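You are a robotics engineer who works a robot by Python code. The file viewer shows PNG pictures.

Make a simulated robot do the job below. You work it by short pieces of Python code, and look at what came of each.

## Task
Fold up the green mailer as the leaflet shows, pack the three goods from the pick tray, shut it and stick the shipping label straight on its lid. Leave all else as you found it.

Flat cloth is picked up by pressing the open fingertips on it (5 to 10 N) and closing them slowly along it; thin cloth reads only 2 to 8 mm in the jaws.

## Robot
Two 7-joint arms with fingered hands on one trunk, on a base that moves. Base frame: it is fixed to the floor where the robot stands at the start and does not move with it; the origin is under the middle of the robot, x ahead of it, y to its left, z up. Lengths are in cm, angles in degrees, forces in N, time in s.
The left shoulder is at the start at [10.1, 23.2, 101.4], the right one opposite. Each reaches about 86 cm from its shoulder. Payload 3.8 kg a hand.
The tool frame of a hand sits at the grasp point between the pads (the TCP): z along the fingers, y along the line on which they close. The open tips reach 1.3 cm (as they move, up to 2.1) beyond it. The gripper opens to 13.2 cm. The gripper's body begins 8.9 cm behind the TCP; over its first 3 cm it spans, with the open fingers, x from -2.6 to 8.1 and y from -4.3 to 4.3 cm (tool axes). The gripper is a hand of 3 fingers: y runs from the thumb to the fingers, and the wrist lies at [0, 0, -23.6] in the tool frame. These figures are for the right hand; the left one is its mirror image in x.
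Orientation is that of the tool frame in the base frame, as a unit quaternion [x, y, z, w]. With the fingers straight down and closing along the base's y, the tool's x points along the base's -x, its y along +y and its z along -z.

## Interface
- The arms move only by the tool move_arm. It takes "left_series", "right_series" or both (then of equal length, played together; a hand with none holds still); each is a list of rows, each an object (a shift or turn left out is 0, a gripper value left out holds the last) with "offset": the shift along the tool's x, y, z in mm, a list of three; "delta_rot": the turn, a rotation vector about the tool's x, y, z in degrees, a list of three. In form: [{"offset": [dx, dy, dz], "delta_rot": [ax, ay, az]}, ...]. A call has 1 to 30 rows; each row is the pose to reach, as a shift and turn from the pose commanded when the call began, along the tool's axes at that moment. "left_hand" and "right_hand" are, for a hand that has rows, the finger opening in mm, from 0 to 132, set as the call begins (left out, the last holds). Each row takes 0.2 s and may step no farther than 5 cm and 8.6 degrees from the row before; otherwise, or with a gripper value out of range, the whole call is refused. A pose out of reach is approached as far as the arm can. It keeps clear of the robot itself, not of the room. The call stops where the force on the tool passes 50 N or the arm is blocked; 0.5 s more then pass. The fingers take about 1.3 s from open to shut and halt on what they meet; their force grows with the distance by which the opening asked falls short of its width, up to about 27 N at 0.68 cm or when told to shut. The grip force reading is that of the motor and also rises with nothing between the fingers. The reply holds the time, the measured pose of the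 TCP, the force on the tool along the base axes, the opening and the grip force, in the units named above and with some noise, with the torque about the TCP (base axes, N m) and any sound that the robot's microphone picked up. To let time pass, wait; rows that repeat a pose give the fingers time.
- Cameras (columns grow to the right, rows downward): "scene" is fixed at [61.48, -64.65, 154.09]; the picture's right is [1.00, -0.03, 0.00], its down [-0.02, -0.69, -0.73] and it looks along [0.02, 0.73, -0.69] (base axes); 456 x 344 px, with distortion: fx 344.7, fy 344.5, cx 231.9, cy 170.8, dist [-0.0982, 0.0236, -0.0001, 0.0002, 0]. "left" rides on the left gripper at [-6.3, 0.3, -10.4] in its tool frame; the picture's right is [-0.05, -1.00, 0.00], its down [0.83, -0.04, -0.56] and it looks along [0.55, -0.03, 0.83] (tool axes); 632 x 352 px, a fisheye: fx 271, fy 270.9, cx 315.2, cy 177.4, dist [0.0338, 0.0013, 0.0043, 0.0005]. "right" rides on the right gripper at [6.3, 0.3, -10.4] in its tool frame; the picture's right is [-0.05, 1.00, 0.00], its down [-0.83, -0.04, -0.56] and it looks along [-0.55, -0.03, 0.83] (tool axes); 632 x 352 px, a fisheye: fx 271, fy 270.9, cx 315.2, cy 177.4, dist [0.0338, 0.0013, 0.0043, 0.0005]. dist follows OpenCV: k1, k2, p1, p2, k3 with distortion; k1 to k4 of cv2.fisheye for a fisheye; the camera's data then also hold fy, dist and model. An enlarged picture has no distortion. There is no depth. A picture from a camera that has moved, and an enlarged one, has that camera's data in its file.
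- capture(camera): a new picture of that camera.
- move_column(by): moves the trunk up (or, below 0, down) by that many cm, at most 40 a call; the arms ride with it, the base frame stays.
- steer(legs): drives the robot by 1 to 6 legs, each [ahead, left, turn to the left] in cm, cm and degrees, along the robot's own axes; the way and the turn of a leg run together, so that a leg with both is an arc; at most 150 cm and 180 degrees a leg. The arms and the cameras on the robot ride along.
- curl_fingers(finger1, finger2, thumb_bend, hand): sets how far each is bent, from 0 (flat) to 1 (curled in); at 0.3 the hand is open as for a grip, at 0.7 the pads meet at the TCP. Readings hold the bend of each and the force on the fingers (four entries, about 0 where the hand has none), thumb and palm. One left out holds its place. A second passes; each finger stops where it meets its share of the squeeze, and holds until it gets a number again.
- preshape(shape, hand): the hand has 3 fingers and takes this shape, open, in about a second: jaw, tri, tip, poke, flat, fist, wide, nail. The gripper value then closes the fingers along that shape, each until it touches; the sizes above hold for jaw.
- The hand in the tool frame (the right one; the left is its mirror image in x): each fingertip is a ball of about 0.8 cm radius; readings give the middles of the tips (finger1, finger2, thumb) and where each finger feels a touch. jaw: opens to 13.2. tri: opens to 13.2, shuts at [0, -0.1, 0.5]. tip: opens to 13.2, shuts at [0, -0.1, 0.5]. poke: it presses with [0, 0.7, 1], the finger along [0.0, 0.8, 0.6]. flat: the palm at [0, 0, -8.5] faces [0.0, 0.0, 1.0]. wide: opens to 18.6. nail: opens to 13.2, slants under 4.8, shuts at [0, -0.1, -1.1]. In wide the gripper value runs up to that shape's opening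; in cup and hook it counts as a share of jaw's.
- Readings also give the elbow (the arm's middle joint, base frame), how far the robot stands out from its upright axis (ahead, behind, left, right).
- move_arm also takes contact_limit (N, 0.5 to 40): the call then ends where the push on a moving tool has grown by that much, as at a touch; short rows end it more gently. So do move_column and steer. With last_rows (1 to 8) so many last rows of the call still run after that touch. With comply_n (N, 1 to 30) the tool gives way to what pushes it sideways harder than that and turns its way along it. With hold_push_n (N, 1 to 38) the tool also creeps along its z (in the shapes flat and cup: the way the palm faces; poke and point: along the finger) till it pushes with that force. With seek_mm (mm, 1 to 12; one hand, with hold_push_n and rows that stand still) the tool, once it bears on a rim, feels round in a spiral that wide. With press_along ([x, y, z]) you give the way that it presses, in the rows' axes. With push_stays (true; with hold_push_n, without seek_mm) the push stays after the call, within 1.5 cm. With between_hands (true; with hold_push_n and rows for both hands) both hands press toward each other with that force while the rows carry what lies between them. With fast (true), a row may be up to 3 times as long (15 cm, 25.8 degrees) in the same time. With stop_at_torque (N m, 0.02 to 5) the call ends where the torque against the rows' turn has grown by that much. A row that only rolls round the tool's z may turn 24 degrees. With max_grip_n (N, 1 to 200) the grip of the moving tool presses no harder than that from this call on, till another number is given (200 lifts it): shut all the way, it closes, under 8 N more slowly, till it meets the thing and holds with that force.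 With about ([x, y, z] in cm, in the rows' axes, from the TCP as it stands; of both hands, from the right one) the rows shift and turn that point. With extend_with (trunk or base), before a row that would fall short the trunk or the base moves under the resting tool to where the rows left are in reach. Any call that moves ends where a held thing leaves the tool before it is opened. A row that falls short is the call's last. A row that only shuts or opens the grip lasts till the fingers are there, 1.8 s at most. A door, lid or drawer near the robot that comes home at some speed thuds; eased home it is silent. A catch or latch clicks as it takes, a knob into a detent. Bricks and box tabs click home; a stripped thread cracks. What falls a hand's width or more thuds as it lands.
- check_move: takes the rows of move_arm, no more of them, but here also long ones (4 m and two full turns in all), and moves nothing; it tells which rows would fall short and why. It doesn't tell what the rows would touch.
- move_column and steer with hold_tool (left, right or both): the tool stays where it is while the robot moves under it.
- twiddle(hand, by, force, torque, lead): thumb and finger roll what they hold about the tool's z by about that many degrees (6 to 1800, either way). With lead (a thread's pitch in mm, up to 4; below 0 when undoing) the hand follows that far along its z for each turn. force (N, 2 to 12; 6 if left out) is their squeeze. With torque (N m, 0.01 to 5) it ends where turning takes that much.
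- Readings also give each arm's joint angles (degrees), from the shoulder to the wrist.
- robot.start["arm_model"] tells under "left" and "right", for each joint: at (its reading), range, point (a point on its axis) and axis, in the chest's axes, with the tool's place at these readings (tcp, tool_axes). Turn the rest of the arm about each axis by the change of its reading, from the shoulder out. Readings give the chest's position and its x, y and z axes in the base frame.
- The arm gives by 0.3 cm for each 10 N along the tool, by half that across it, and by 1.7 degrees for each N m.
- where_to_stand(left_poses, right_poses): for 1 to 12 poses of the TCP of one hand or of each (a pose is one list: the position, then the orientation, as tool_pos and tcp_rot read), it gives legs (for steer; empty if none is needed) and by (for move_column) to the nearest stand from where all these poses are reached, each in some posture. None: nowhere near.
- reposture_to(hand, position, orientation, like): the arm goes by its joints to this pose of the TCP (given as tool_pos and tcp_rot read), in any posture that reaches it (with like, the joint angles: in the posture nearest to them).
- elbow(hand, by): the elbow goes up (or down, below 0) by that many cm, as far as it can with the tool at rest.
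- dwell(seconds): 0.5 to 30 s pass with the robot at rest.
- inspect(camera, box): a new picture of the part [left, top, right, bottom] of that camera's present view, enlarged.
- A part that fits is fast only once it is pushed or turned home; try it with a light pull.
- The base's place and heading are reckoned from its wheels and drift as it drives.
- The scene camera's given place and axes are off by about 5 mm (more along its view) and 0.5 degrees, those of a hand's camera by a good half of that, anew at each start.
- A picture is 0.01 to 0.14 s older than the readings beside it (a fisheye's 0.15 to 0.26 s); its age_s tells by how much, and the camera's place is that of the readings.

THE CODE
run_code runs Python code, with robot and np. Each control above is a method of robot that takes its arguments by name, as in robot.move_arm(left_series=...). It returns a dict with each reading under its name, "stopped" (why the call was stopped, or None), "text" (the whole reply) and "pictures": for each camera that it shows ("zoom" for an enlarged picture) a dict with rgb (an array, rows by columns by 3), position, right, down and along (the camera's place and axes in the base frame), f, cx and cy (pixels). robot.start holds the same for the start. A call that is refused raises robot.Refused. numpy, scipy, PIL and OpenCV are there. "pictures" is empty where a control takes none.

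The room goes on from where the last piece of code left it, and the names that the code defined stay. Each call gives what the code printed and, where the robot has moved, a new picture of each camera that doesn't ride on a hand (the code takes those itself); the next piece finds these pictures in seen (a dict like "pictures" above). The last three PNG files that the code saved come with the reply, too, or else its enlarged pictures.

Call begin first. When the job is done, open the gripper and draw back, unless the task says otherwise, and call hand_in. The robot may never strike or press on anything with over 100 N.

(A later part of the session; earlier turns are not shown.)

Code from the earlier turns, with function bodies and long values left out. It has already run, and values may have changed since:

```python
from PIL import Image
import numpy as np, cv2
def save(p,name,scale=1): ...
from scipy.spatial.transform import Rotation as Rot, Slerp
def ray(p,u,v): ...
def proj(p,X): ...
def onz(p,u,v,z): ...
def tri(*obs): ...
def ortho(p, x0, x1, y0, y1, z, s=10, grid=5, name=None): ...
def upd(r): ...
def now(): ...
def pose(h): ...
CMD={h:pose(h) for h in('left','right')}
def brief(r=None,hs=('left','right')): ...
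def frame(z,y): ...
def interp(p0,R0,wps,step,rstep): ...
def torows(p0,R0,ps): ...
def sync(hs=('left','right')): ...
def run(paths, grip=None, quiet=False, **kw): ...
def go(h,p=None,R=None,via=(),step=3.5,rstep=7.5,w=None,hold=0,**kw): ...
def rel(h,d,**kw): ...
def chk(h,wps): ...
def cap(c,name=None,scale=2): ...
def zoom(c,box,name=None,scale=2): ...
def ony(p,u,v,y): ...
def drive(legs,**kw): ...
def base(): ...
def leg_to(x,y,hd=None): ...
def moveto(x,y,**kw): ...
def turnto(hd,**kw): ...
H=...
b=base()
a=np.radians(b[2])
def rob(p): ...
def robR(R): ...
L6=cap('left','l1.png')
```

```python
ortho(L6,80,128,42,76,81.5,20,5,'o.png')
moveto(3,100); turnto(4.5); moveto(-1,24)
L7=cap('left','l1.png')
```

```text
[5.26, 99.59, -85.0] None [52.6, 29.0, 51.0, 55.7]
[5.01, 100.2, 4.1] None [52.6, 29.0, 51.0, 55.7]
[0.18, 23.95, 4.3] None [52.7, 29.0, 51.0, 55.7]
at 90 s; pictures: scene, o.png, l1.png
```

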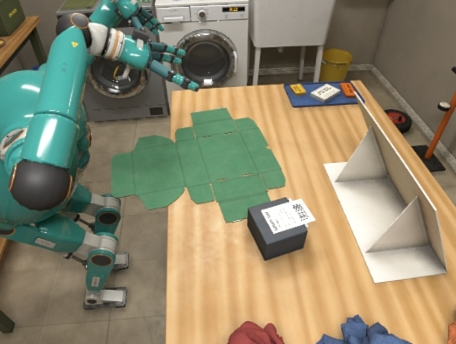

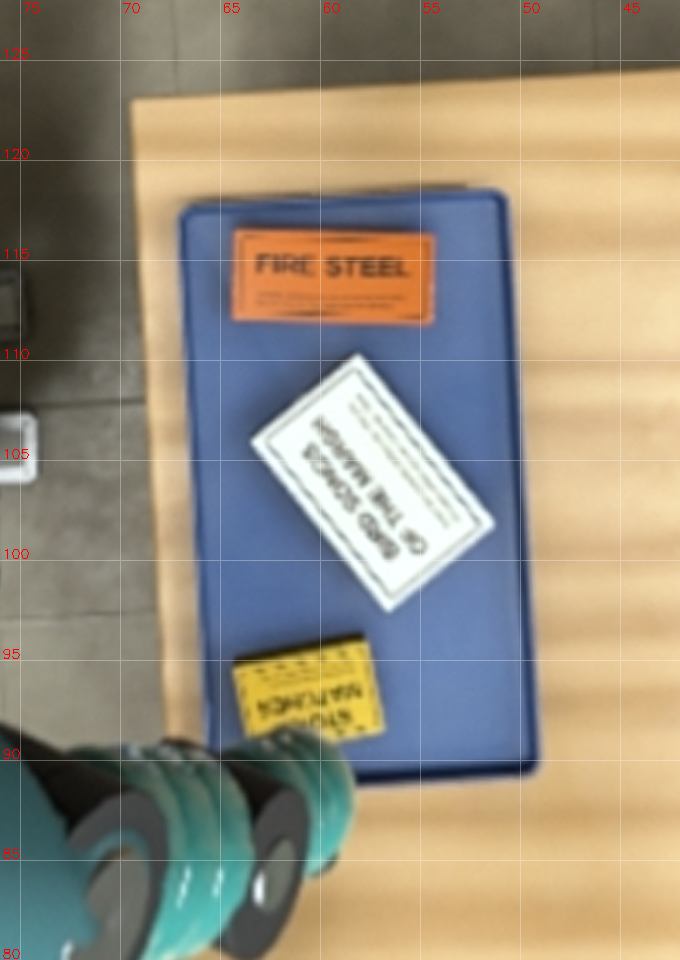

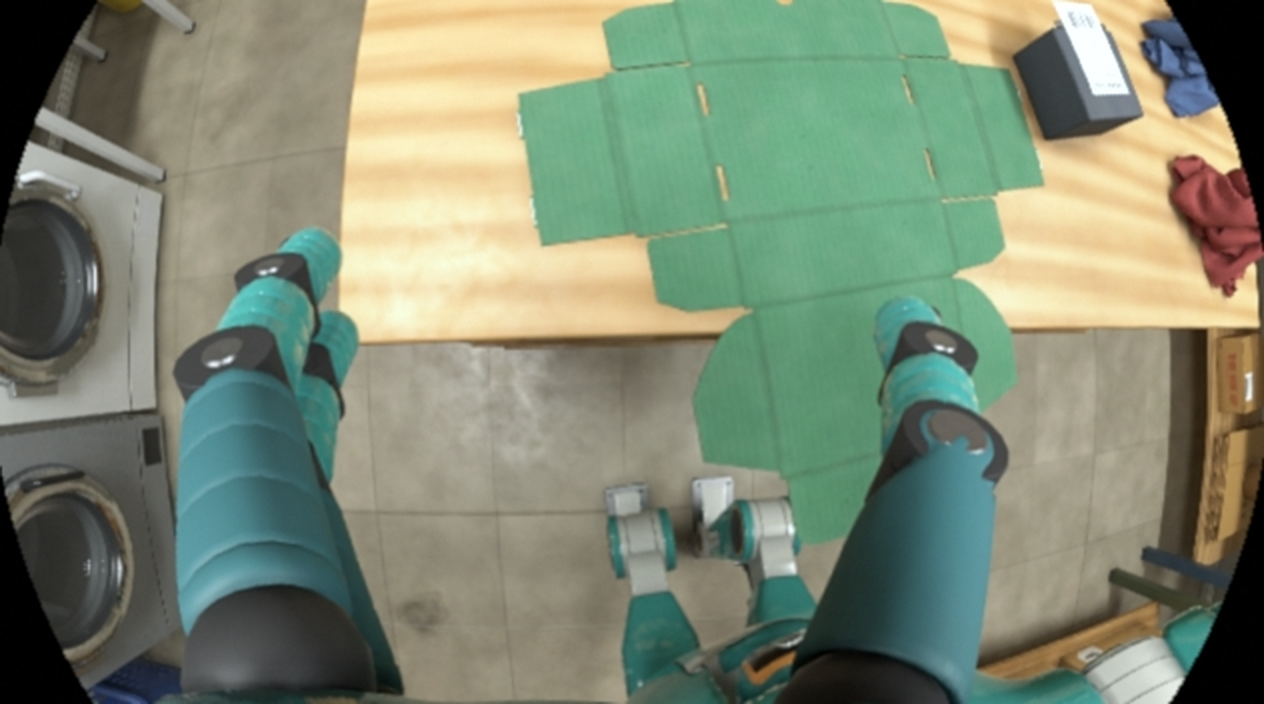

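```python
CAMP={'left':np.array([-6.3,0.3,-10.4]),'right':np.array([6.3,0.3,-10.4])}
go('right',[48,-15,115],frame([0.6,0.2,-0.8],[0,1,0]))
R=frame([0.55,0.1,-0.83],[-0.2,1,0])
go('left',np.array([62,22,118])-R.apply(CAMP['left']),R)
L8=cap('left','l1.png')
ortho(L8,18,85,-15,55,80.2,15,5,'o2.png')
print(now()['left_joint angles'],now()['right_joint angles'])
```

```text
r p [ 47.88 -15.21 115.04] z [ 0.58  0.2  -0.79] y [-0.12  0.98  0.16] F [-0.1, -0.1, -0.5] w 13.18 g 0.1
l p [ 62.74  21.77 105.84] z [ 0.55  0.1  -0.83] y [-0.19  0.98 -0.  ] F [0.0, 0.2, 0.0] w 13.19 g 0.0
[148.5, 28.4, -72.9, 65.6, -101.4, 98.1, -16.5] [141.0, 114.2, -54.6, 99.9, 109.5, -101.3, -62.6]
at 94 s; pictures: scene, l1.png, o2.png
```

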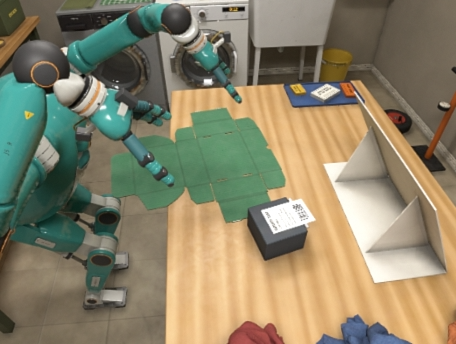

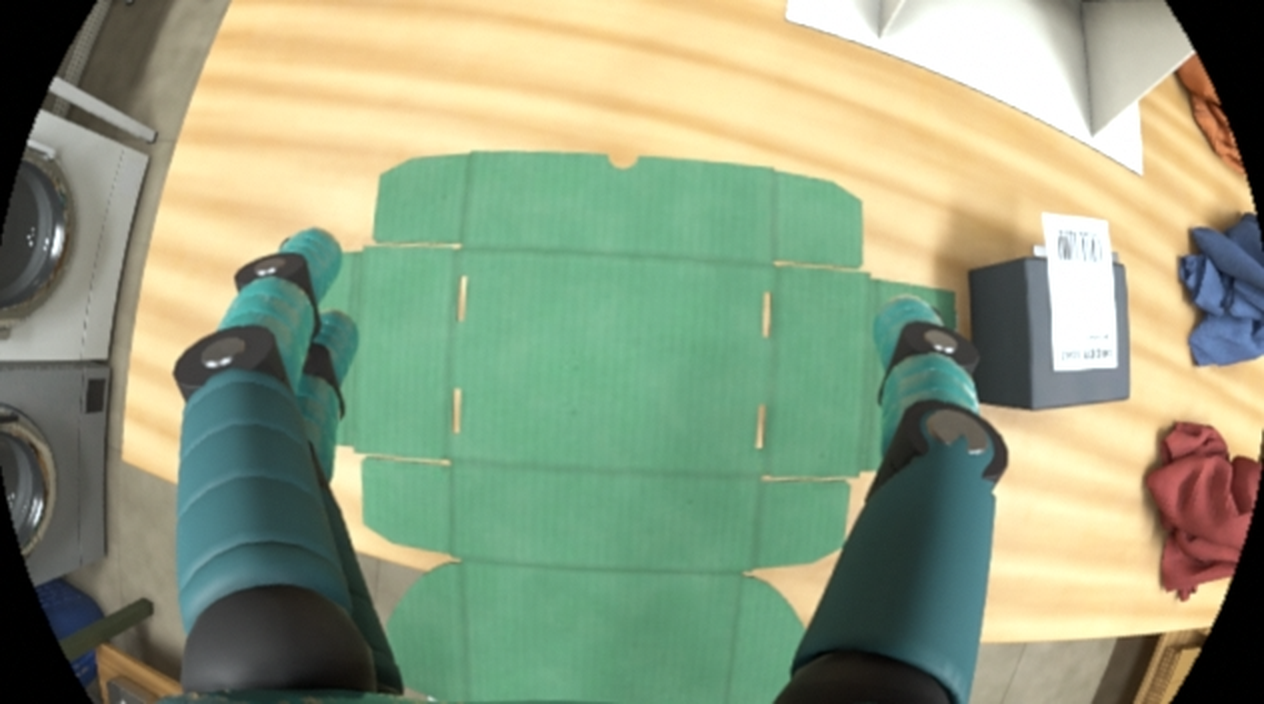

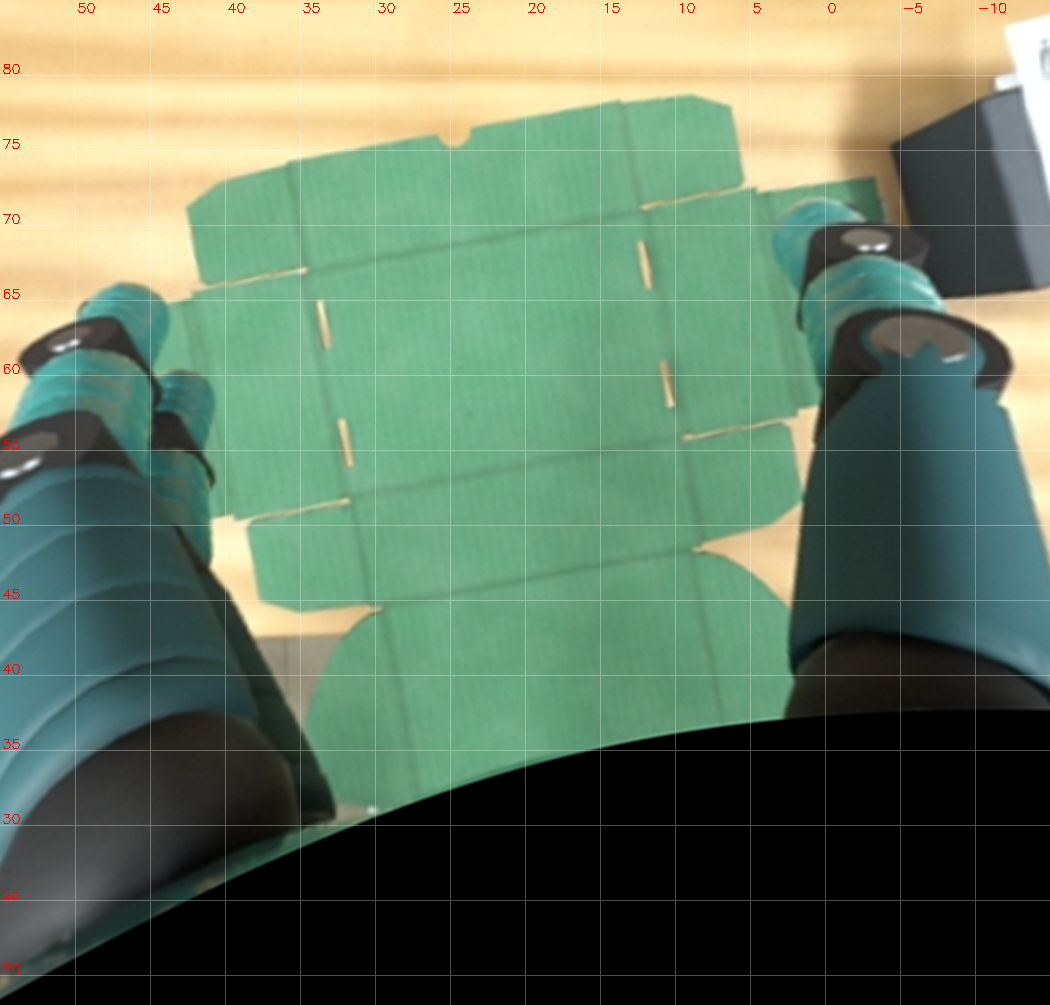

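```python
def zortho(c,x0,x1,y0,y1,z,s,grid,name,P=None):
    P=P or cap(c)
    pts=np.array([[x,y,z] for x in np.linspace(x0,x1,5) for y in np.linspace(y0,y1,5)])
    uv=proj(P,pts); H_,W_=P['rgb'].shape[:2]
    box=[max(0,uv[:,0].min()),max(0,uv[:,1].min()),min(W_,uv[:,0].max()),min(H_,uv[:,1].max())]
    Z=zoom(c,box)
    if c=='scene': Z=fix(Z)
    ortho(Z,x0,x1,y0,y1,z,s,grid,name); return Z
TZ=80.0
# find the table height first, on bare table with the left hand shut
upd(robot.preshape(shape='jaw',hand='left'))
Za=zortho('left',42,80,0,46,80.2,26,5,'o.png')
go('left',CMD['left'][0]+[-22,-4,0])
Zb=zortho('left',20,58,-2,44,80.2,26,5,'o2.png')
go('left',CMD['left'][0]+[16,20,0])
Zc=zortho('left',42,80,18,64,80.2,26,5,'o3.png')
```

```text
l p [ 40.64  17.81 105.8 ] z [ 0.55  0.1  -0.83] y [-0.19  0.98 -0.01] F [-0.7, -0.9, -1.1] w 13.19 g 0.2
l p [ 56.82  37.71 105.78] z [ 0.55  0.1  -0.83] y [-0.19  0.98 -0.  ] F [0.5, 0.4, -0.4] w 13.19 g 0.0
at 99 s; pictures: scene, o.png, o2.png, o3.png
```

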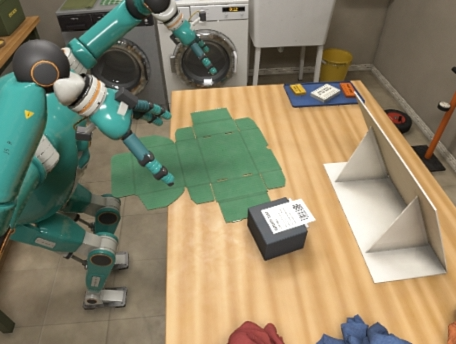

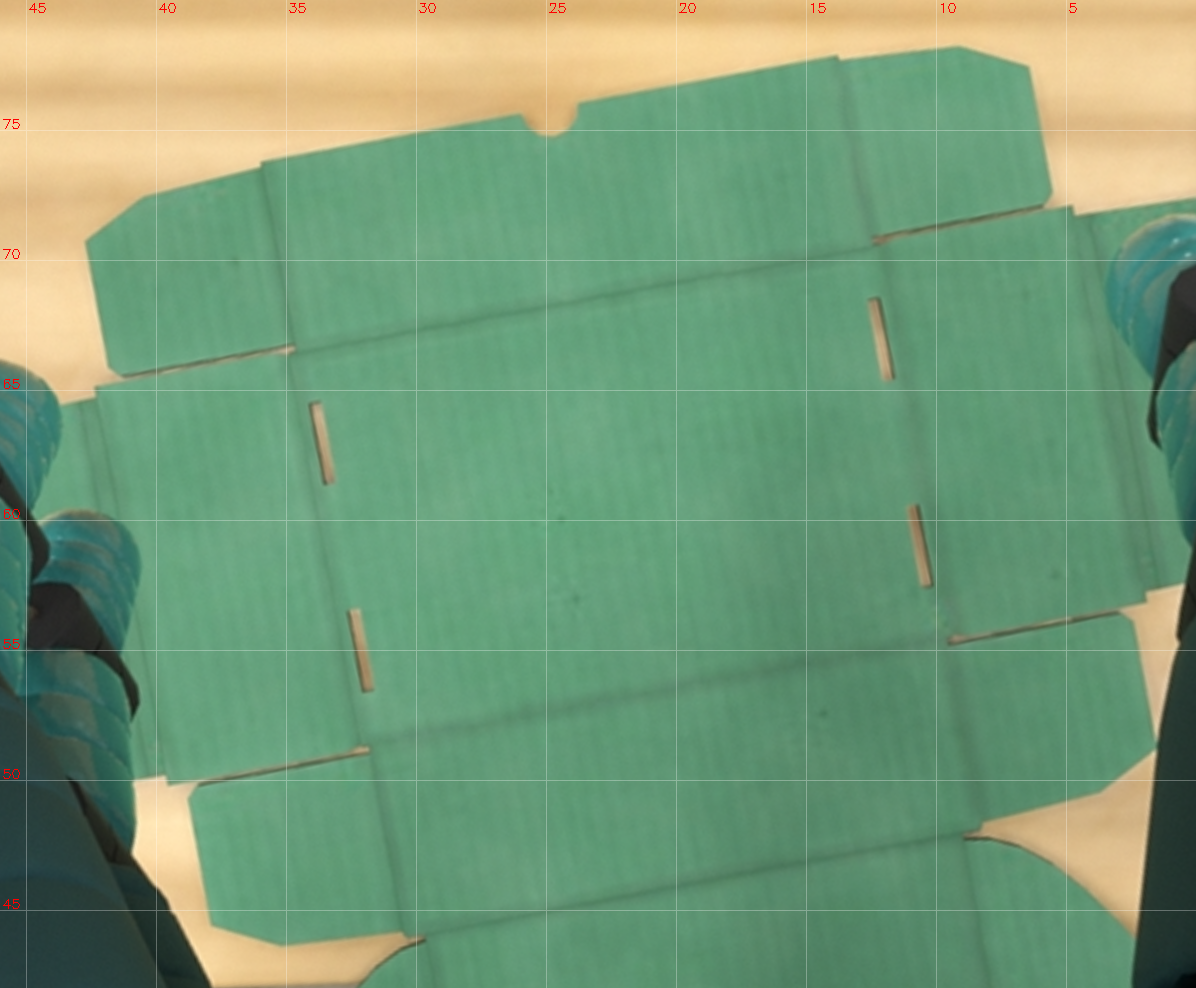

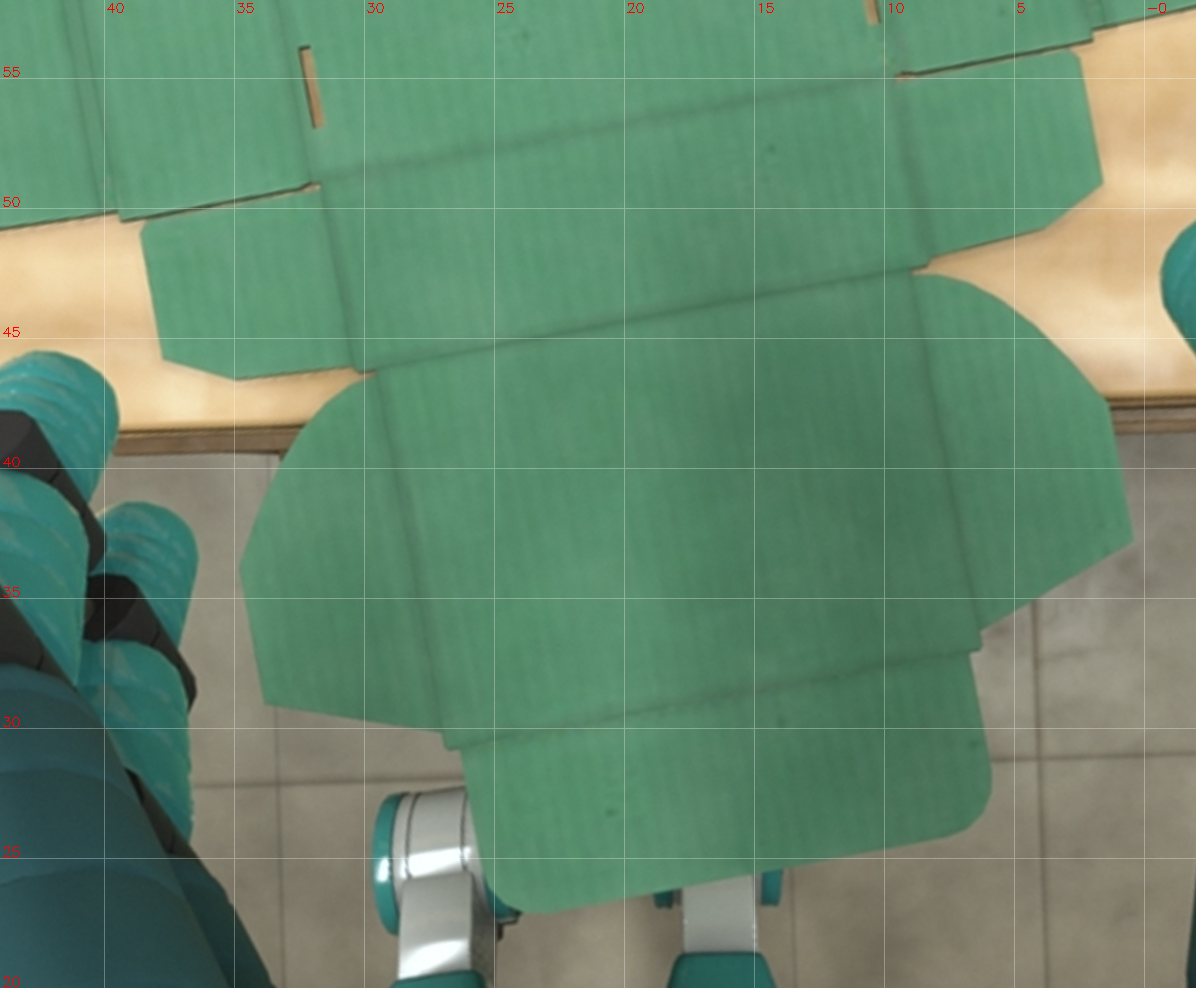

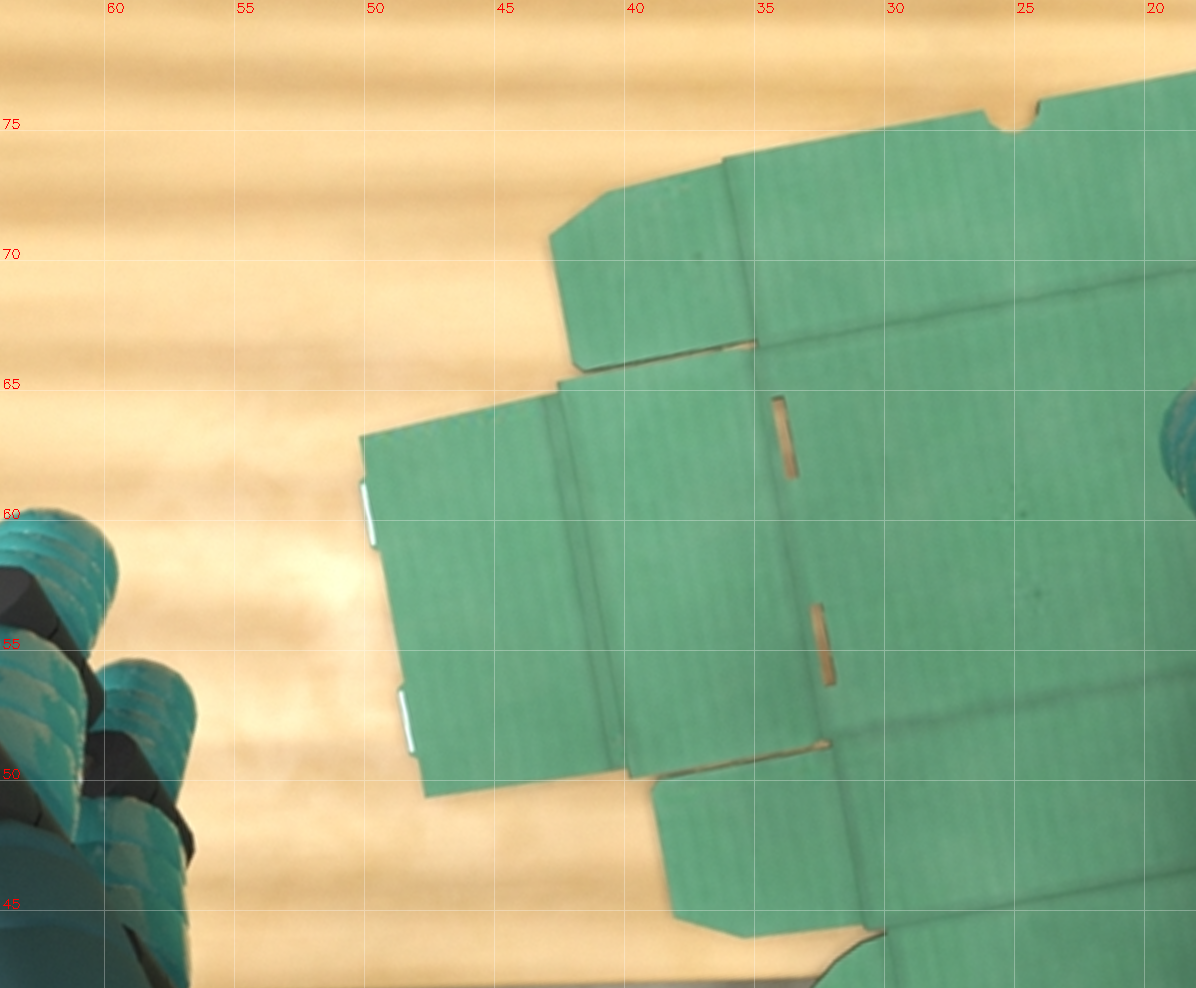

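```python
go('left',[50,40,112],frame([0.55,0.1,-0.83],[-0.2,1,0]))
Rd=frame([0,0,-1],[1,0,0])
chk('right',[([52,-5,100],frame([0,0,-1],[0,1,0])),([52,-5,100],Rd)])
chk('right',[([52,-5,100],frame([0,0,-1],[0,1,0])),([52,-5,100],frame([0,0,-1],[-1,0,0]))])
```

```text
l p [ 50.29  39.99 111.9 ] z [ 0.55  0.1  -0.83] y [-0.19  0.98 -0.01] F [0.3, 0.4, -0.5] w 13.19 g 0.1
every row is in reach
right fingertips at the last pose, as now bent (base frame): [[59.3, -3.9, 99.6], [59.3, -6.3, 99.6], [44.4, -5.1, 99.7]]
every row is in reach
right fingertips at the last pose, as now bent (base frame): [[44.5, -6.3, 99.6], [44.5, -3.9, 99.6], [59.4, -5.1, 99.7]]
at 100 s; pictures: scene
```

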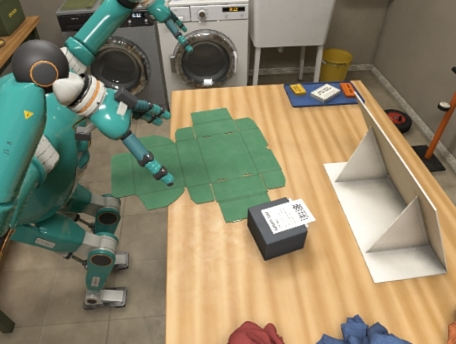

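```python
def fix(p): return p
def shape(h,s):
    r=upd(robot.preshape(shape=s,hand=h)); return r
def grip(h,w,n=7,**kw):
    return run({h:[CMD[h]]*n},grip={h:w},**kw)
def curl(h,f1=None,f2=None,th=None):
    a={k:v for k,v in dict(finger1=f1,finger2=f2,thumb_bend=th).items() if v is not None}
    r=upd(robot.curl_fingers(hand=h,**a)); print('tips',r[h+'_fingertips'],r[h+'_bend'],r[h+'_finger forces']); return r
go('right',[54,-8,103],frame([0,0,-1],[-1,0,0]),via=[([52,-8,108],frame([0,0,-1],[0,1,0]))])
ims=[]
def handpic(h='right'):
    S=cap('scene'); uv=proj(S,pose(h)[0]+[0,0,5])[0]
    return zoom('scene',[uv[0]-50,uv[1]-45,uv[0]+50,uv[1]+35])['rgb']
for s,w in[('nail',40),('nail',0),('jaw',0),('poke',None),('flat',None),('tip',20)]:
    shape('right',s)
    if w is not None: grip('right',w,quiet=True)
    print(s,w,now()['right_fingertips'],now()['right_bend'])
    ims.append(handpic())
Image.fromarray(np.vstack([np.hstack(ims[:3]),np.hstack(ims[3:])])).save('h.png')
print(now()['right_joint angles'])
```

```text
r p [ 53.85  -8.16 103.14] z [-0.  0. -1.] y [-1. -0.  0.] F [0.2, 0.2, -0.4] w 13.18 g 0.1
nail 40 [[1.18, 2.87, -1.1], [-1.18, 2.75, -1.13], [0.0, -2.88, -1.23]] [0.62, 0.62, 0.45]
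nail 0 [[1.22, 0.07, -1.27], [-1.21, -0.05, -1.26], [0.03, -0.43, -1.55]] [0.78, 0.78, 0.9]
jaw 0 [[1.2, 0.02, 0.22], [-1.13, 0.02, 0.32], [0.04, -0.23, 0.15]] [0.73, 0.73, 0.72]
poke None [[1.25, 1.66, -1.77], [-1.18, 1.57, -1.77], [0.0, 2.82, -1.38]] [0.73, 0.73, 1.0]
flat None [[1.22, 1.18, 1.46], [-1.2, 1.18, 1.39], [0.04, 1.98, 0.31]] [0.63, 0.63, 0.16]
tip 20 [[1.22, 1.82, 0.49], [-1.2, 1.79, 0.49], [0.0, -2.04, 0.38]] [0.64, 0.64, 0.64]
[153.0, 87.7, -92.8, 84.6, 113.0, -110.9, -144.6]
at 130 s; pictures: scene, h.png
```

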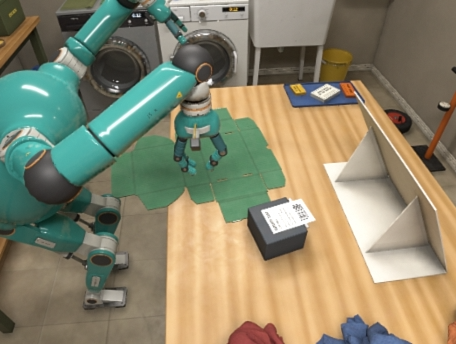

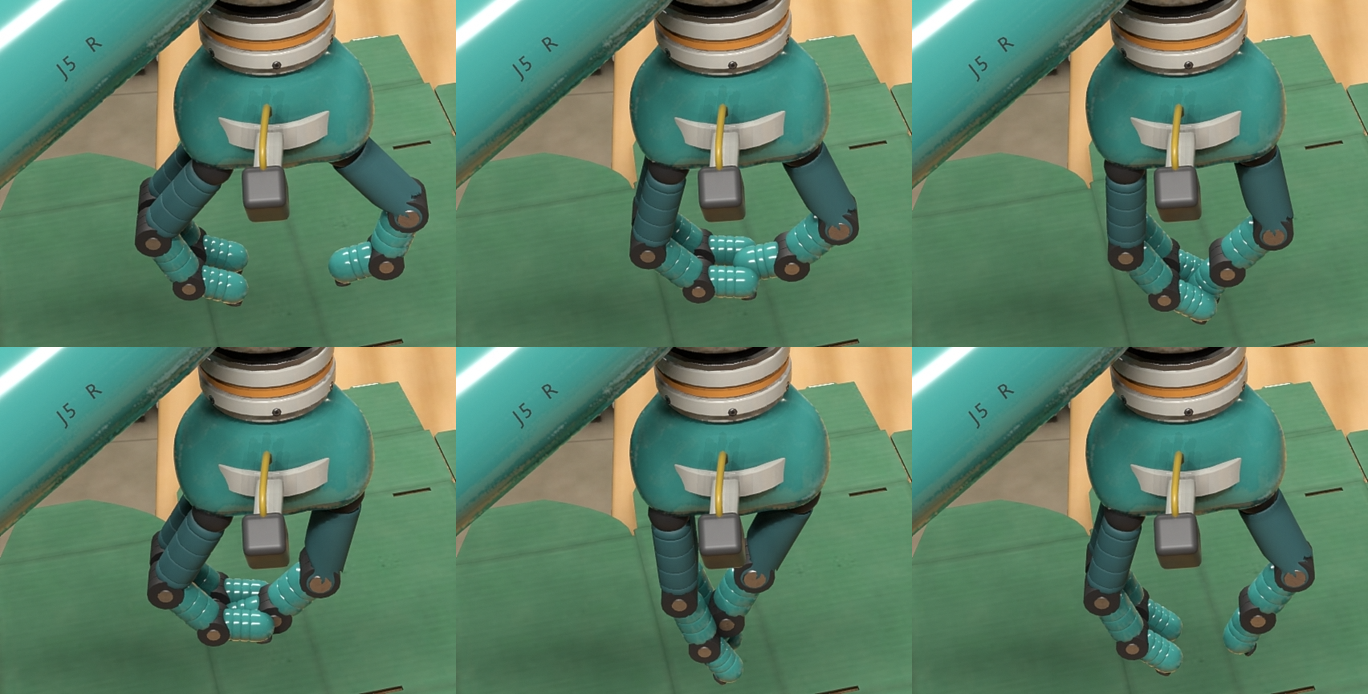

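```python
shape('right','jaw'); shape('right','nail'); grip('right',40)
# left camera looking along -y at the right hand
def look(h,cam,target,up=[0,0,1]):
    # tool orientation so the camera at cam looks at target; picture-up along 'up'
    al=np.array(target,float)-cam; al/=np.linalg.norm(al); up=np.array(up,float)
    dn=-(up-al*(up@al)); dn/=np.linalg.norm(dn); rt=np.cross(dn,al)
    if h=='left': T=np.array([[-0.05,-1,0],[0.83,-0.04,-0.56],[0.55,-0.03,0.83]])
    else: T=np.array([[-0.05,1,0],[-0.83,-0.04,-0.56],[-0.55,-0.03,0.83]])
    R=Rot.from_matrix(np.stack([rt,dn,al],1)@T)
    return np.array(cam,float)-R.apply(CAMP[h]),R
p,R=look('left',np.array([54,24,108.]),[54,-8,104.])
print(p,R.as_matrix()); chk('left',[(p,R)])
p,R=look('left',np.array([54,24,106.]),[54,-8,104.],up=[1,0,0])
print(p,R.as_matrix()); chk('left',[(p,R)])
p,R=look('left',np.array([54,24,106.]),[54,-8,104.],up=[-1,0,0])
print(p,R.as_matrix()); chk('left',[(p,R)])
```

```text
r p [ 53.84  -8.17 103.13] z [-0.  0. -1.] y [-1. -0.  0.] F [0.5, 0.3, -0.5] w 3.99 g 0.2
[ 54.03  11.88 107.03] [[ 0.05  1.    0.  ]
 [-0.45  0.02 -0.89]
 [-0.89  0.04  0.45]]
every row is in reach
left fingertips at the last pose, as now bent (base frame): [[61.5, 12.1, 108.6], [61.6, 11.1, 106.5], [46.7, 11.3, 106.8]]
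[ 54.54  11.87 105.21] [[-0.83  0.04  0.56]
 [-0.55  0.09 -0.83]
 [-0.08 -0.99 -0.05]]
every row is in reach
left fingertips at the last pose, as now bent (base frame): [[56.3, 12.8, 97.9], [54.3, 11.5, 97.7], [54.6, 10.8, 112.6]]
[ 53.46  11.87 105.27] [[ 0.83 -0.04 -0.56]
 [-0.56 -0.03 -0.83]
 [ 0.02  1.   -0.05]]
left hand would fall short: row 1 (row 1: joint 1, 6 at its end (1 is at the shoulder); short by 19.9 cm and 117.0 degrees; another posture of the arm reaches the last pose; with extend_with the robot looks for a place from which the rows are in reach)
left fingertips at the last pose, as now bent (base frame): [[52.0, 11.9, 112.6], [54.0, 10.5, 112.6], [53.7, 11.8, 97.7]]
at 136 s; pictures: scene
```

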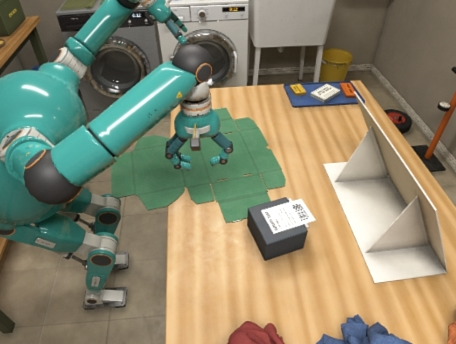

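```python
p,R=look('left',np.array([54,24,105.]),[54,-8,104.])
go('left',p,R,via=[([52,25,112],frame([0.3,-0.6,-0.6],[0.8,0.5,0]))])
def planeview(P,O,ex,ey,a0,a1,b0,b1,s=20,grid=2,name=None):
    # picture right = ex, up = ey
    As=np.arange(a0,a1,1/s); Bs=np.arange(b1,b0,-1/s); A,B=np.meshgrid(As,Bs)
    X=np.array(O)+A.reshape(-1,1)*np.array(ex)+B.reshape(-1,1)*np.array(ey)
    uv=proj(P,X).astype(np.float32); uv[(X-P['position'])@P['along']<0.01]=-10
    im=np.ascontiguousarray(cv2.remap(P['rgb'],uv[:,0].reshape(A.shape),uv[:,1].reshape(A.shape),cv2.INTER_CUBIC))
    if grid:
        ov=im.copy()
        for a in np.arange(np.ceil(a0/grid)*grid,a1,grid):
            c=int(round((a-a0)*s)); cv2.line(ov,(c,0),(c,im.shape[0]),(255,255,255),1)
        for b in np.arange(np.ceil(b0/grid)*grid,b1,grid):
            c=int(round((b1-b)*s)); cv2.line(ov,(0,c),(im.shape[1],c),(255,255,255),1)
        im=cv2.addWeighted(im,0.7,ov,0.3,0)
        for a in np.arange(np.ceil(a0/grid)*grid,a1,grid): cv2.putText(im,'%g'%a,(int(round((a-a0)*s))+2,11),0,0.4,(255,0,0),1)
        for b in np.arange(np.ceil(b0/grid)*grid,b1,grid): cv2.putText(im,'%g'%b,(2,int(round((b1-b)*s))-2),0,0.4,(255,0,0),1)
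    if name: Image.fromarray(im).save(name)
    return im
def zoomat(c,pts,pad=3,name=None,scale=1):
    P=cap(c)
    if c=='scene': P=fix(P)
    uv=proj(P,pts); H_,W_=P['rgb'].shape[:2]
    box=[max(0,uv[:,0].min()-pad),max(0,uv[:,1].min()-pad),min(W_,uv[:,0].max()+pad),min(H_,uv[:,1].max()+pad)]
    Z=zoom(c,box,name,scale)
    return fix(Z) if c=='scene' else Z
def handside():
    p,R=pose('right'); M=R.as_matrix()
    Z=zoomat('left',[p+M[:,1]*a+M[:,2]*b for a in(-10,10) for b in(-14,3)])
    return planeview(Z,p,M[:,1],-M[:,2],-10,10,-3,14,22,2)
ims=[]
for s,w in[('nail',40),('nail',10),('jaw',132),('jaw',60),('jaw',20),('jaw',0)]:
    if now()['right_shape']!=s: shape('right',s)
    grip('right',w,quiet=True); print(s,w,now()['right_fingertips'],now()['right_bend']); ims.append(handside())
Image.fromarray(np.vstack([np.hstack(ims[:3]),np.hstack(ims[3:])])).save('h.png')
ims=[]
for s in['poke','flat','fist']:
    shape('right','jaw'); shape('right',s); print(s,now()['right_fingertips'],now()['right_bend']); ims.append(handside())
shape('right','jaw')
for b in [(0,0,0),(0.5,0.5,1.0),(1,1,0.5)]:
    shape('right','jaw'); curl('right',*b); ims.append(handside())
Image.fromarray(np.vstack([np.hstack(ims[:3]),np.hstack(ims[3:])])).save('h2.png')
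shape('right','jaw')
```

```text
l p [ 53.9   13.67 106.35] z [ 0.07 -0.92  0.39] y [1.   0.07 0.  ] F [0.6, 0.0, 0.6] w 13.19 g 0.1
STOPPED stopped in row 21 (left hand): the arm was blocked; the commanded pose is now the measured one
nail 40 [[1.21, 2.83, -1.05], [-1.22, 2.82, -1.15], [0.06, -2.84, -1.21]] [0.62, 0.62, 0.45]
nail 10 [[1.18, 1.36, -1.08], [-1.16, 1.31, -1.09], [-0.03, -1.45, -1.23]] [0.72, 0.72, 0.57]
jaw 132 [[1.15, 7.47, 0.59], [-1.19, 7.41, 0.56], [0.06, -7.53, 0.41]] [0.3, 0.3, 0.31]
jaw 60 [[1.19, 3.8, 0.44], [-1.18, 3.78, 0.47], [0.02, -3.9, 0.4]] [0.52, 0.52, 0.52]
jaw 20 [[1.22, 1.78, 0.49], [-1.27, 1.79, 0.5], [0.02, -1.93, 0.41]] [0.64, 0.64, 0.64]
jaw 0 [[1.16, 0.27, 0.25], [-1.23, 0.12, 0.33], [-0.01, -0.01, 0.2]] [0.73, 0.73, 0.71]
poke [[1.23, 1.67, -1.73], [-1.13, 1.55, -1.69], [0.03, 2.69, -1.34]] [0.72, 0.73, 1.0]
flat [[1.22, 2.37, 1.61], [-1.18, 2.39, 1.61], [-0.04, 2.27, 0.12]] [0.55, 0.56, 0.22]
fist [[1.2, -3.5, -7.49], [-1.23, -3.56, -7.43], [-0.09, 0.66, -0.35]] [1.0, 1.0, 0.88]
tips [[1.18, -4.62, -3.34], [-1.17, -4.65, -3.18], [-0.05, -3.03, 1.41]] [0.99, 0.99, 0.31] [0.0, 0.0, 0.0, 0.1, 0.0, 0.0]
tips [[1.18, -2.95, -2.12], [-1.2, -3.05, -2.05], [-0.04, 0.44, 0.11]] [0.91, 0.91, 0.91] [0.0, 0.1, 0.0, 0.0, 0.1, 0.0]
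tips [[1.19, 0.72, 0.43], [-1.2, 0.97, 0.6], [-0.05, -4.81, 0.56]] [0.71, 0.68, 0.5] [0.0, 0.0, 0.0, 0.0, 0.0, 0.0]
at 170 s; pictures: scene, h.png, h2.png
```

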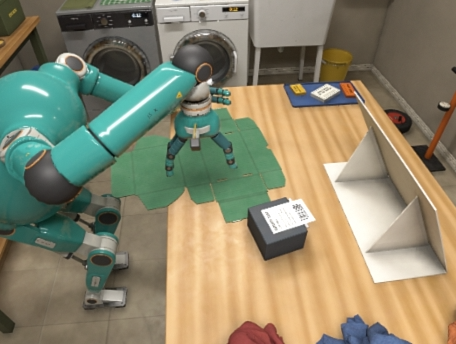

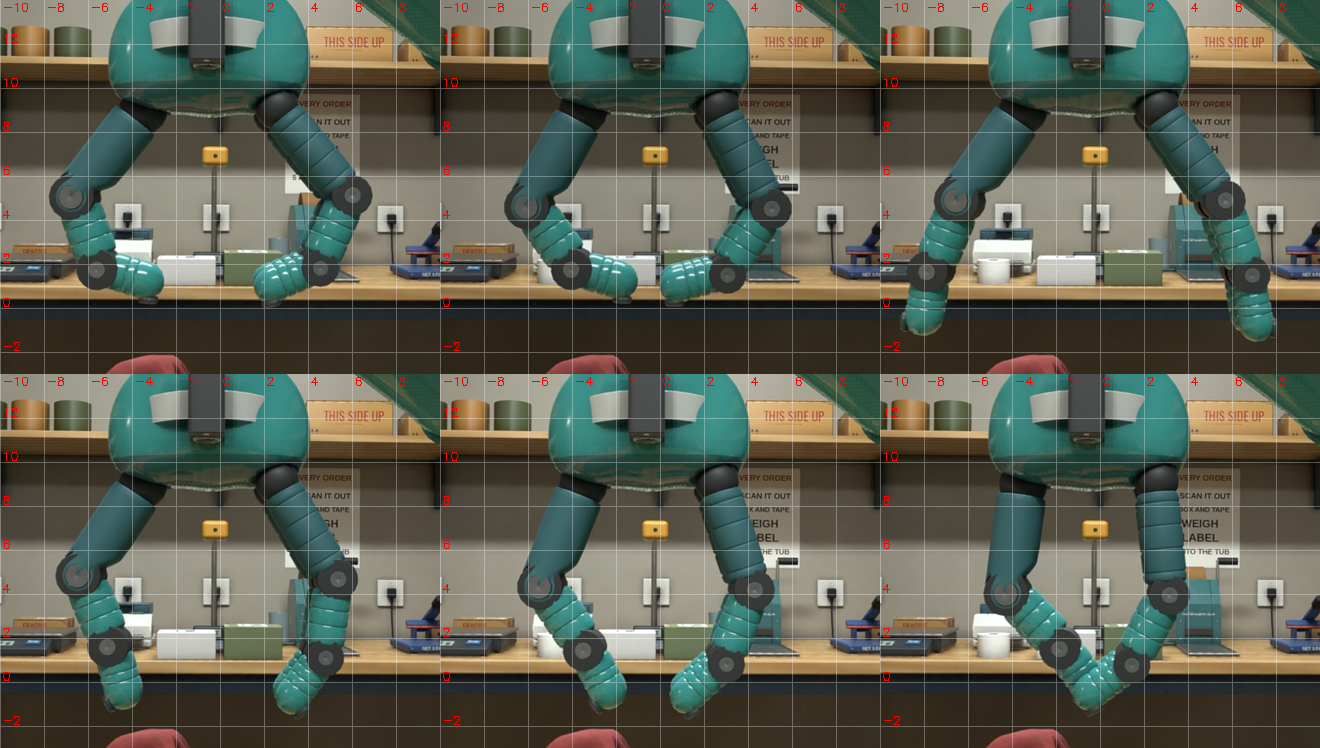

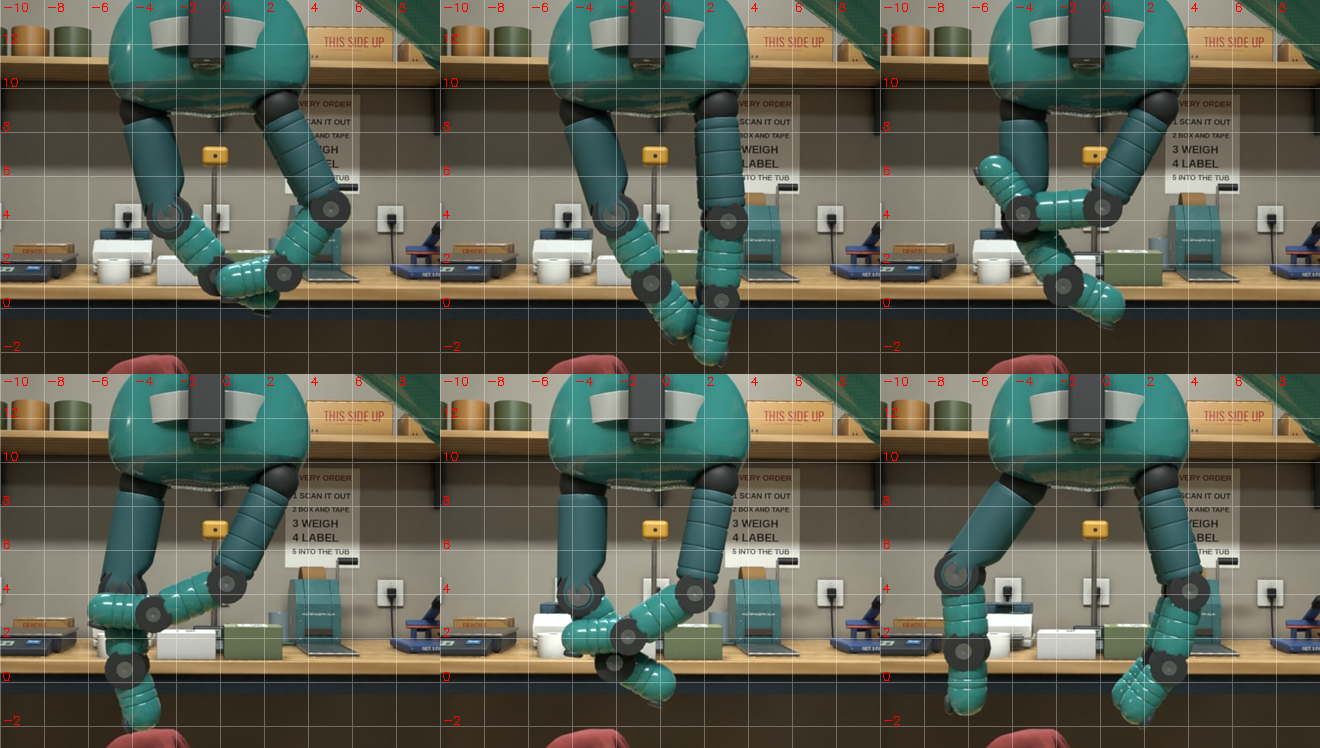

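```python
r=now(); print(r['left_joint angles'],r['left_elbow'],r['chest position'],r['chest axes'])
save(seen['scene'],'s.png',2)
print(r['text'])
```

```text
[81.4, 22.3, -21.5, 96.0, -61.0, 35.2, -145.6] [34.58, 52.51, 80.44] [5.9, 24.13, 100.01] [[0.8395, 0.0642, -0.5395], [-0.0762, 0.9971, 0.0], [0.5379, 0.0411, 0.842]]
t: 170.2
left_tool_pos: [53.92, 13.51, 106.36]
left_tcp_rot: [0.377, 0.406, -0.567, 0.61]
left_force: [0.8, 0.0, 0.7]
left_ft_torque: [-0.04, 0.01, -0.01]
left_width: 13.19
left_grip_force: 0.1
left_shape: jaw
left_bend: [0.3, 0.3, 0.3]
left_finger forces: [0.0, 0.1, 0.1, 0.0, 0.1, 0.1]
left_fingertips: [[-1.15, 7.34, 0.53], [1.21, 7.33, 0.5], [-0.01, -7.49, 0.29]]
left_joint angles: [81.4, 22.3, -21.5, 96.0, -61.0, 35.2, -145.6]
left_elbow: [34.58, 52.51, 80.44]
right_tool_pos: [53.83, -8.1, 103.04]
right_tcp_rot: [0.707, -0.707, -0.002, 0.0]
right_force: [-0.2, -0.4, 0.6]
right_ft_torque: [0.02, -0.01, 0.0]
right_width: 12.23
right_grip_force: 0.0
right_shape: jaw
right_bend: [0.33, 0.33, 0.33]
right_finger forces: [0.1, 0.0, 0.0, 0.0, 0.0, 0.0]
right_fingertips: [[1.19, 6.9, 0.53], [-1.19, 6.94, 0.57], [-0.03, -7.28, 0.4]]
right_joint angles: [153.1, 87.7, -92.8, 84.5, 113.0, -111.0, -144.6]
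right_elbow: [30.21, -21.91, 115.07]
trunk travel left (down, up): [-29.8, 18.4]
robot x, y, heading: [0.18, 23.94, 4.3]
stands out: [61.0, 29.0, 32.8, 54.8]
chest position: [5.9, 24.13, 100.01]
chest axes: [[0.8395, 0.0642, -0.5395], [-0.0762, 0.9971, 0.0], [0.5379, 0.0411, 0.842]]
stops so far: 1
at 170 s; pictures: s.png
```

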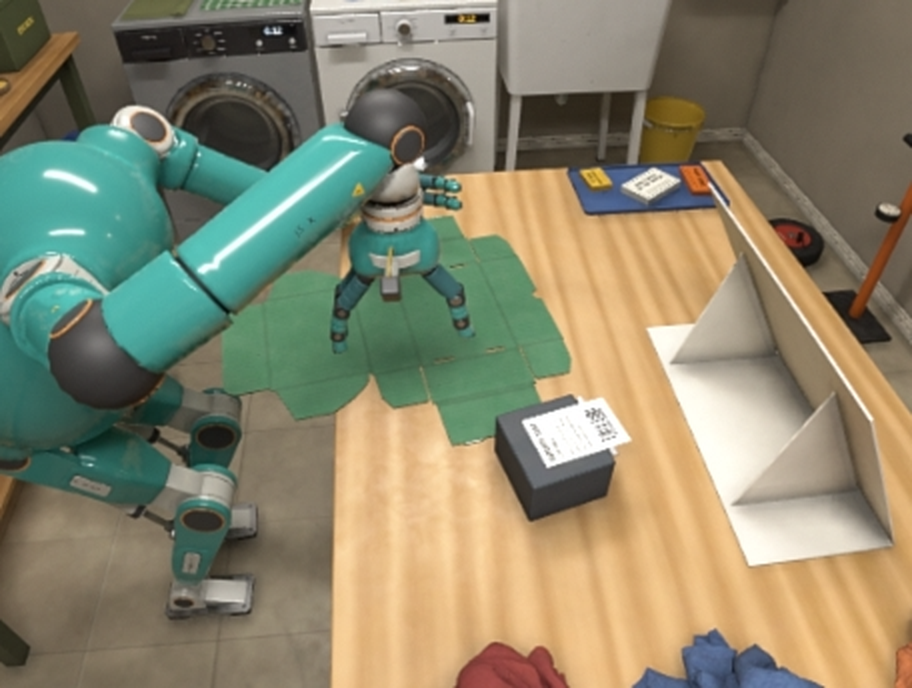

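```python
def elbow(h,by):
    r=upd(robot.elbow(hand=h,by=by)); print('elbow',r[h+'_elbow'],r[h+'_joint angles'],r['stopped']); return r
_brief=brief
def brief(r=None,hs=('left','right')):
    r=r or now(); _brief(r,hs)
    for h in hs: print('   elb',r[h+'_elbow'],'q',r[h+'_joint angles'])
elbow('left',10); sync()
rel('left',[0,3,5])
go('left',[50,38,114],frame([0.55,-0.2,-0.8],[0.3,1,0]))
rc=robot.check_move(left_series=[{'offset':[0,0,10]}]); print(rc.keys())
```

```text
elbow [36.12, 57.8, 86.0] [88.5, 35.5, -38.0, 96.4, -26.1, 23.6, -170.1] None
l p [ 54.02  16.67 111.3 ] z [ 0.07 -0.92  0.38] y [ 1.    0.07 -0.  ] F [-0.7, -0.2, 0.0] w 13.19 g 0.1
   elb [36.49, 59.39, 87.67] q [90.7, 38.8, -32.1, 98.5, -35.2, 25.2, -155.1]
l p [ 49.99  38.12 113.68] z [ 0.56 -0.21 -0.8 ] y [ 0.31  0.95 -0.03] F [0.0, 0.3, -1.1] w 13.19 g 0.1
   elb [31.19, 66.43, 115.21] q [140.7, 67.6, -48.1, 104.8, -83.6, 101.9, -37.9]
dict_keys(['stopped', 'text', 'every row is in reach', 'left fingertips at the last pose, as now bent (base frame)', 'pictures'])
at 176 s; pictures: scene
```

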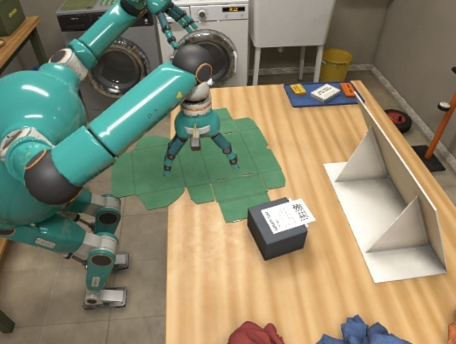

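```python
r=upd(robot.move_column(by=14)); sync(); brief(); print(r['chest position'],r['chest axes'],r['trunk travel left (down, up)'],r['stands out'])
AM=robot.start['arm_model']
def fk(h,q,r=None):
    r=r or now(); m=AM[h]; Rt=np.eye(3); t=np.zeros(3); pts=[]
    for i in range(7):
        a=np.array(m['axis'][i]); a=a/np.linalg.norm(a); p=np.array(m['point'][i])
        pts.append(Rt@p+t)
        Ri=Rot.from_rotvec(a*np.radians(q[i]-m['at'][i])).as_matrix()
        t=Rt@(p-Ri@p)+t; Rt=Rt@Ri
    C=np.array(r['chest axes']).T; c=np.array(r['chest position'])
    return C@(Rt@np.array(m['tcp'])+t)+c, Rot.from_matrix(C@Rt@np.array(m['tool_axes']).T), np.array([C@p+c for p in pts])
for h in('left','right'):
    p,R,pts=fk(h,r[h+'_joint angles']); print(p,pose(h)[0],np.degrees((R.inv()*pose(h)[1]).magnitude())); print(pts)
```

```text
l p [ 50.26  38.04 127.76] z [ 0.56 -0.2  -0.81] y [ 0.31  0.95 -0.03] F [0.4, 0.9, -0.1] w 13.19 g 0.0
r p [ 54.07  -8.22 116.97] z [-0.  0. -1.] y [-1. -0.  0.] F [-0.1, -0.3, -0.5] w 13.2 g 0.1
   elb [29.12, 64.89, 128.16] q [120.1, 60.6, -43.0, 98.7, -89.1, 101.4, -43.4]
   elb [30.01, -19.82, 127.18] q [119.8, 77.8, -70.1, 74.6, 105.3, -114.8, -147.6]
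[2.15, 23.87, 114.03] [[0.9483, 0.0725, -0.3091], [-0.0762, 0.9971, 0.0001], [0.3082, 0.0235, 0.951]] [-43.8, 4.4] [59.7, 28.0, 46.6, 52.4]
[ 50.17  37.99 127.68] [ 50.26  38.04 127.76] 0.19640099034907788
[[  2.72  41.35 113.41]
 [  4.84  47.53 115.65]
 [ 11.85  53.39 118.84]
 [ 29.08  64.96 128.17]
 [ 33.14  58.87 134.94]
 [ 36.97  42.84 146.68]
 [ 40.05  41.71 142.26]]
[ 54.05  -8.2  116.93] [ 54.07  -8.22 116.97] 0.1305362351741745
[[  5.37   6.68 113.41]
 [  8.41   0.89 115.64]
 [ 14.33  -6.03 118.88]
 [ 30.03 -20.12 127.43]
 [ 38.6  -18.11 132.1 ]
 [ 54.17  -8.33 140.56]
 [ 54.14  -8.3  135.06]]
at 179 s; pictures: scene
```

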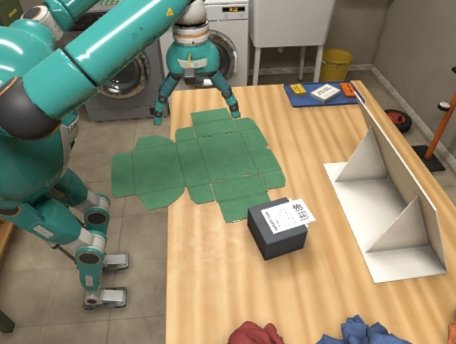

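```python
def tips(h,r=None):
    r=r or now(); return Rot.from_quat(r[h+'_tcp_rot']).apply(np.array(r[h+'_fingertips']))+r[h+'_tool_pos']
Rv=frame([0,0,-1],[0,1,0])
go('right',[51,-10,95],Rv,w=30)
go('right',[51,-10,83.5],Rv)
r=go('right',[51,-10,79.5],Rv,step=0.2,contact_limit=2)
print(tips('right'),r['right_finger forces'])
r=upd(robot.dwell(seconds=1)); brief(r,['right']); print(tips('right'))
```

```text
r p [ 50.93 -10.15  95.11] z [ 0.   -0.01 -1.  ] y [ 0.    1.   -0.01] F [-0.1, 1.7, 0.3] w 3.05 g 0.1
   elb [25.9, -25.61, 122.14] q [97.0, 88.6, -79.6, 100.8, 100.6, -82.9, -51.9]
r p [50.89 -9.91 83.67] z [ 0.   -0.01 -1.  ] y [ 0.    1.   -0.01] F [-0.2, 0.2, 0.3] w 3.05 g 0.0
   elb [27.35, -25.33, 117.76] q [89.1, 83.9, -86.7, 99.8, 93.9, -68.4, -50.3]
r p [50.79 -9.78 81.44] z [ 0.   -0.01 -1.  ] y [ 0.    1.   -0.01] F [0.5, -0.1, 1.3] w 3.05 g 0.1
STOPPED stopped in row 13 (right hand): the force on the tool changed by as much as was asked; the commanded pose now lies on the row's line, as far along as the tool got
   elb [28.22, -24.74, 117.34] q [87.0, 81.7, -88.2, 98.2, 92.7, -65.6, -50.2]
[[ 49.65  -7.52  80.95]
 [ 51.95  -7.64  80.98]
 [ 50.84 -12.17  81.02]] [0.9, 0.1, 0.1, 0.0, 0.1, 0.0]
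r p [50.79 -9.8  81.49] z [ 0.   -0.01 -1.  ] y [ 0.    1.   -0.01] F [-0.1, 1.1, 2.5] w 2.97 g 0.1
   elb [27.89, -24.47, 117.42] q [87.0, 81.7, -88.2, 98.2, 92.8, -65.7, -50.3]
[[ 49.59  -7.49  80.9 ]
 [ 51.95  -7.66  81.03]
 [ 50.84 -12.19  81.07]]
at 188 s; pictures: scene
```

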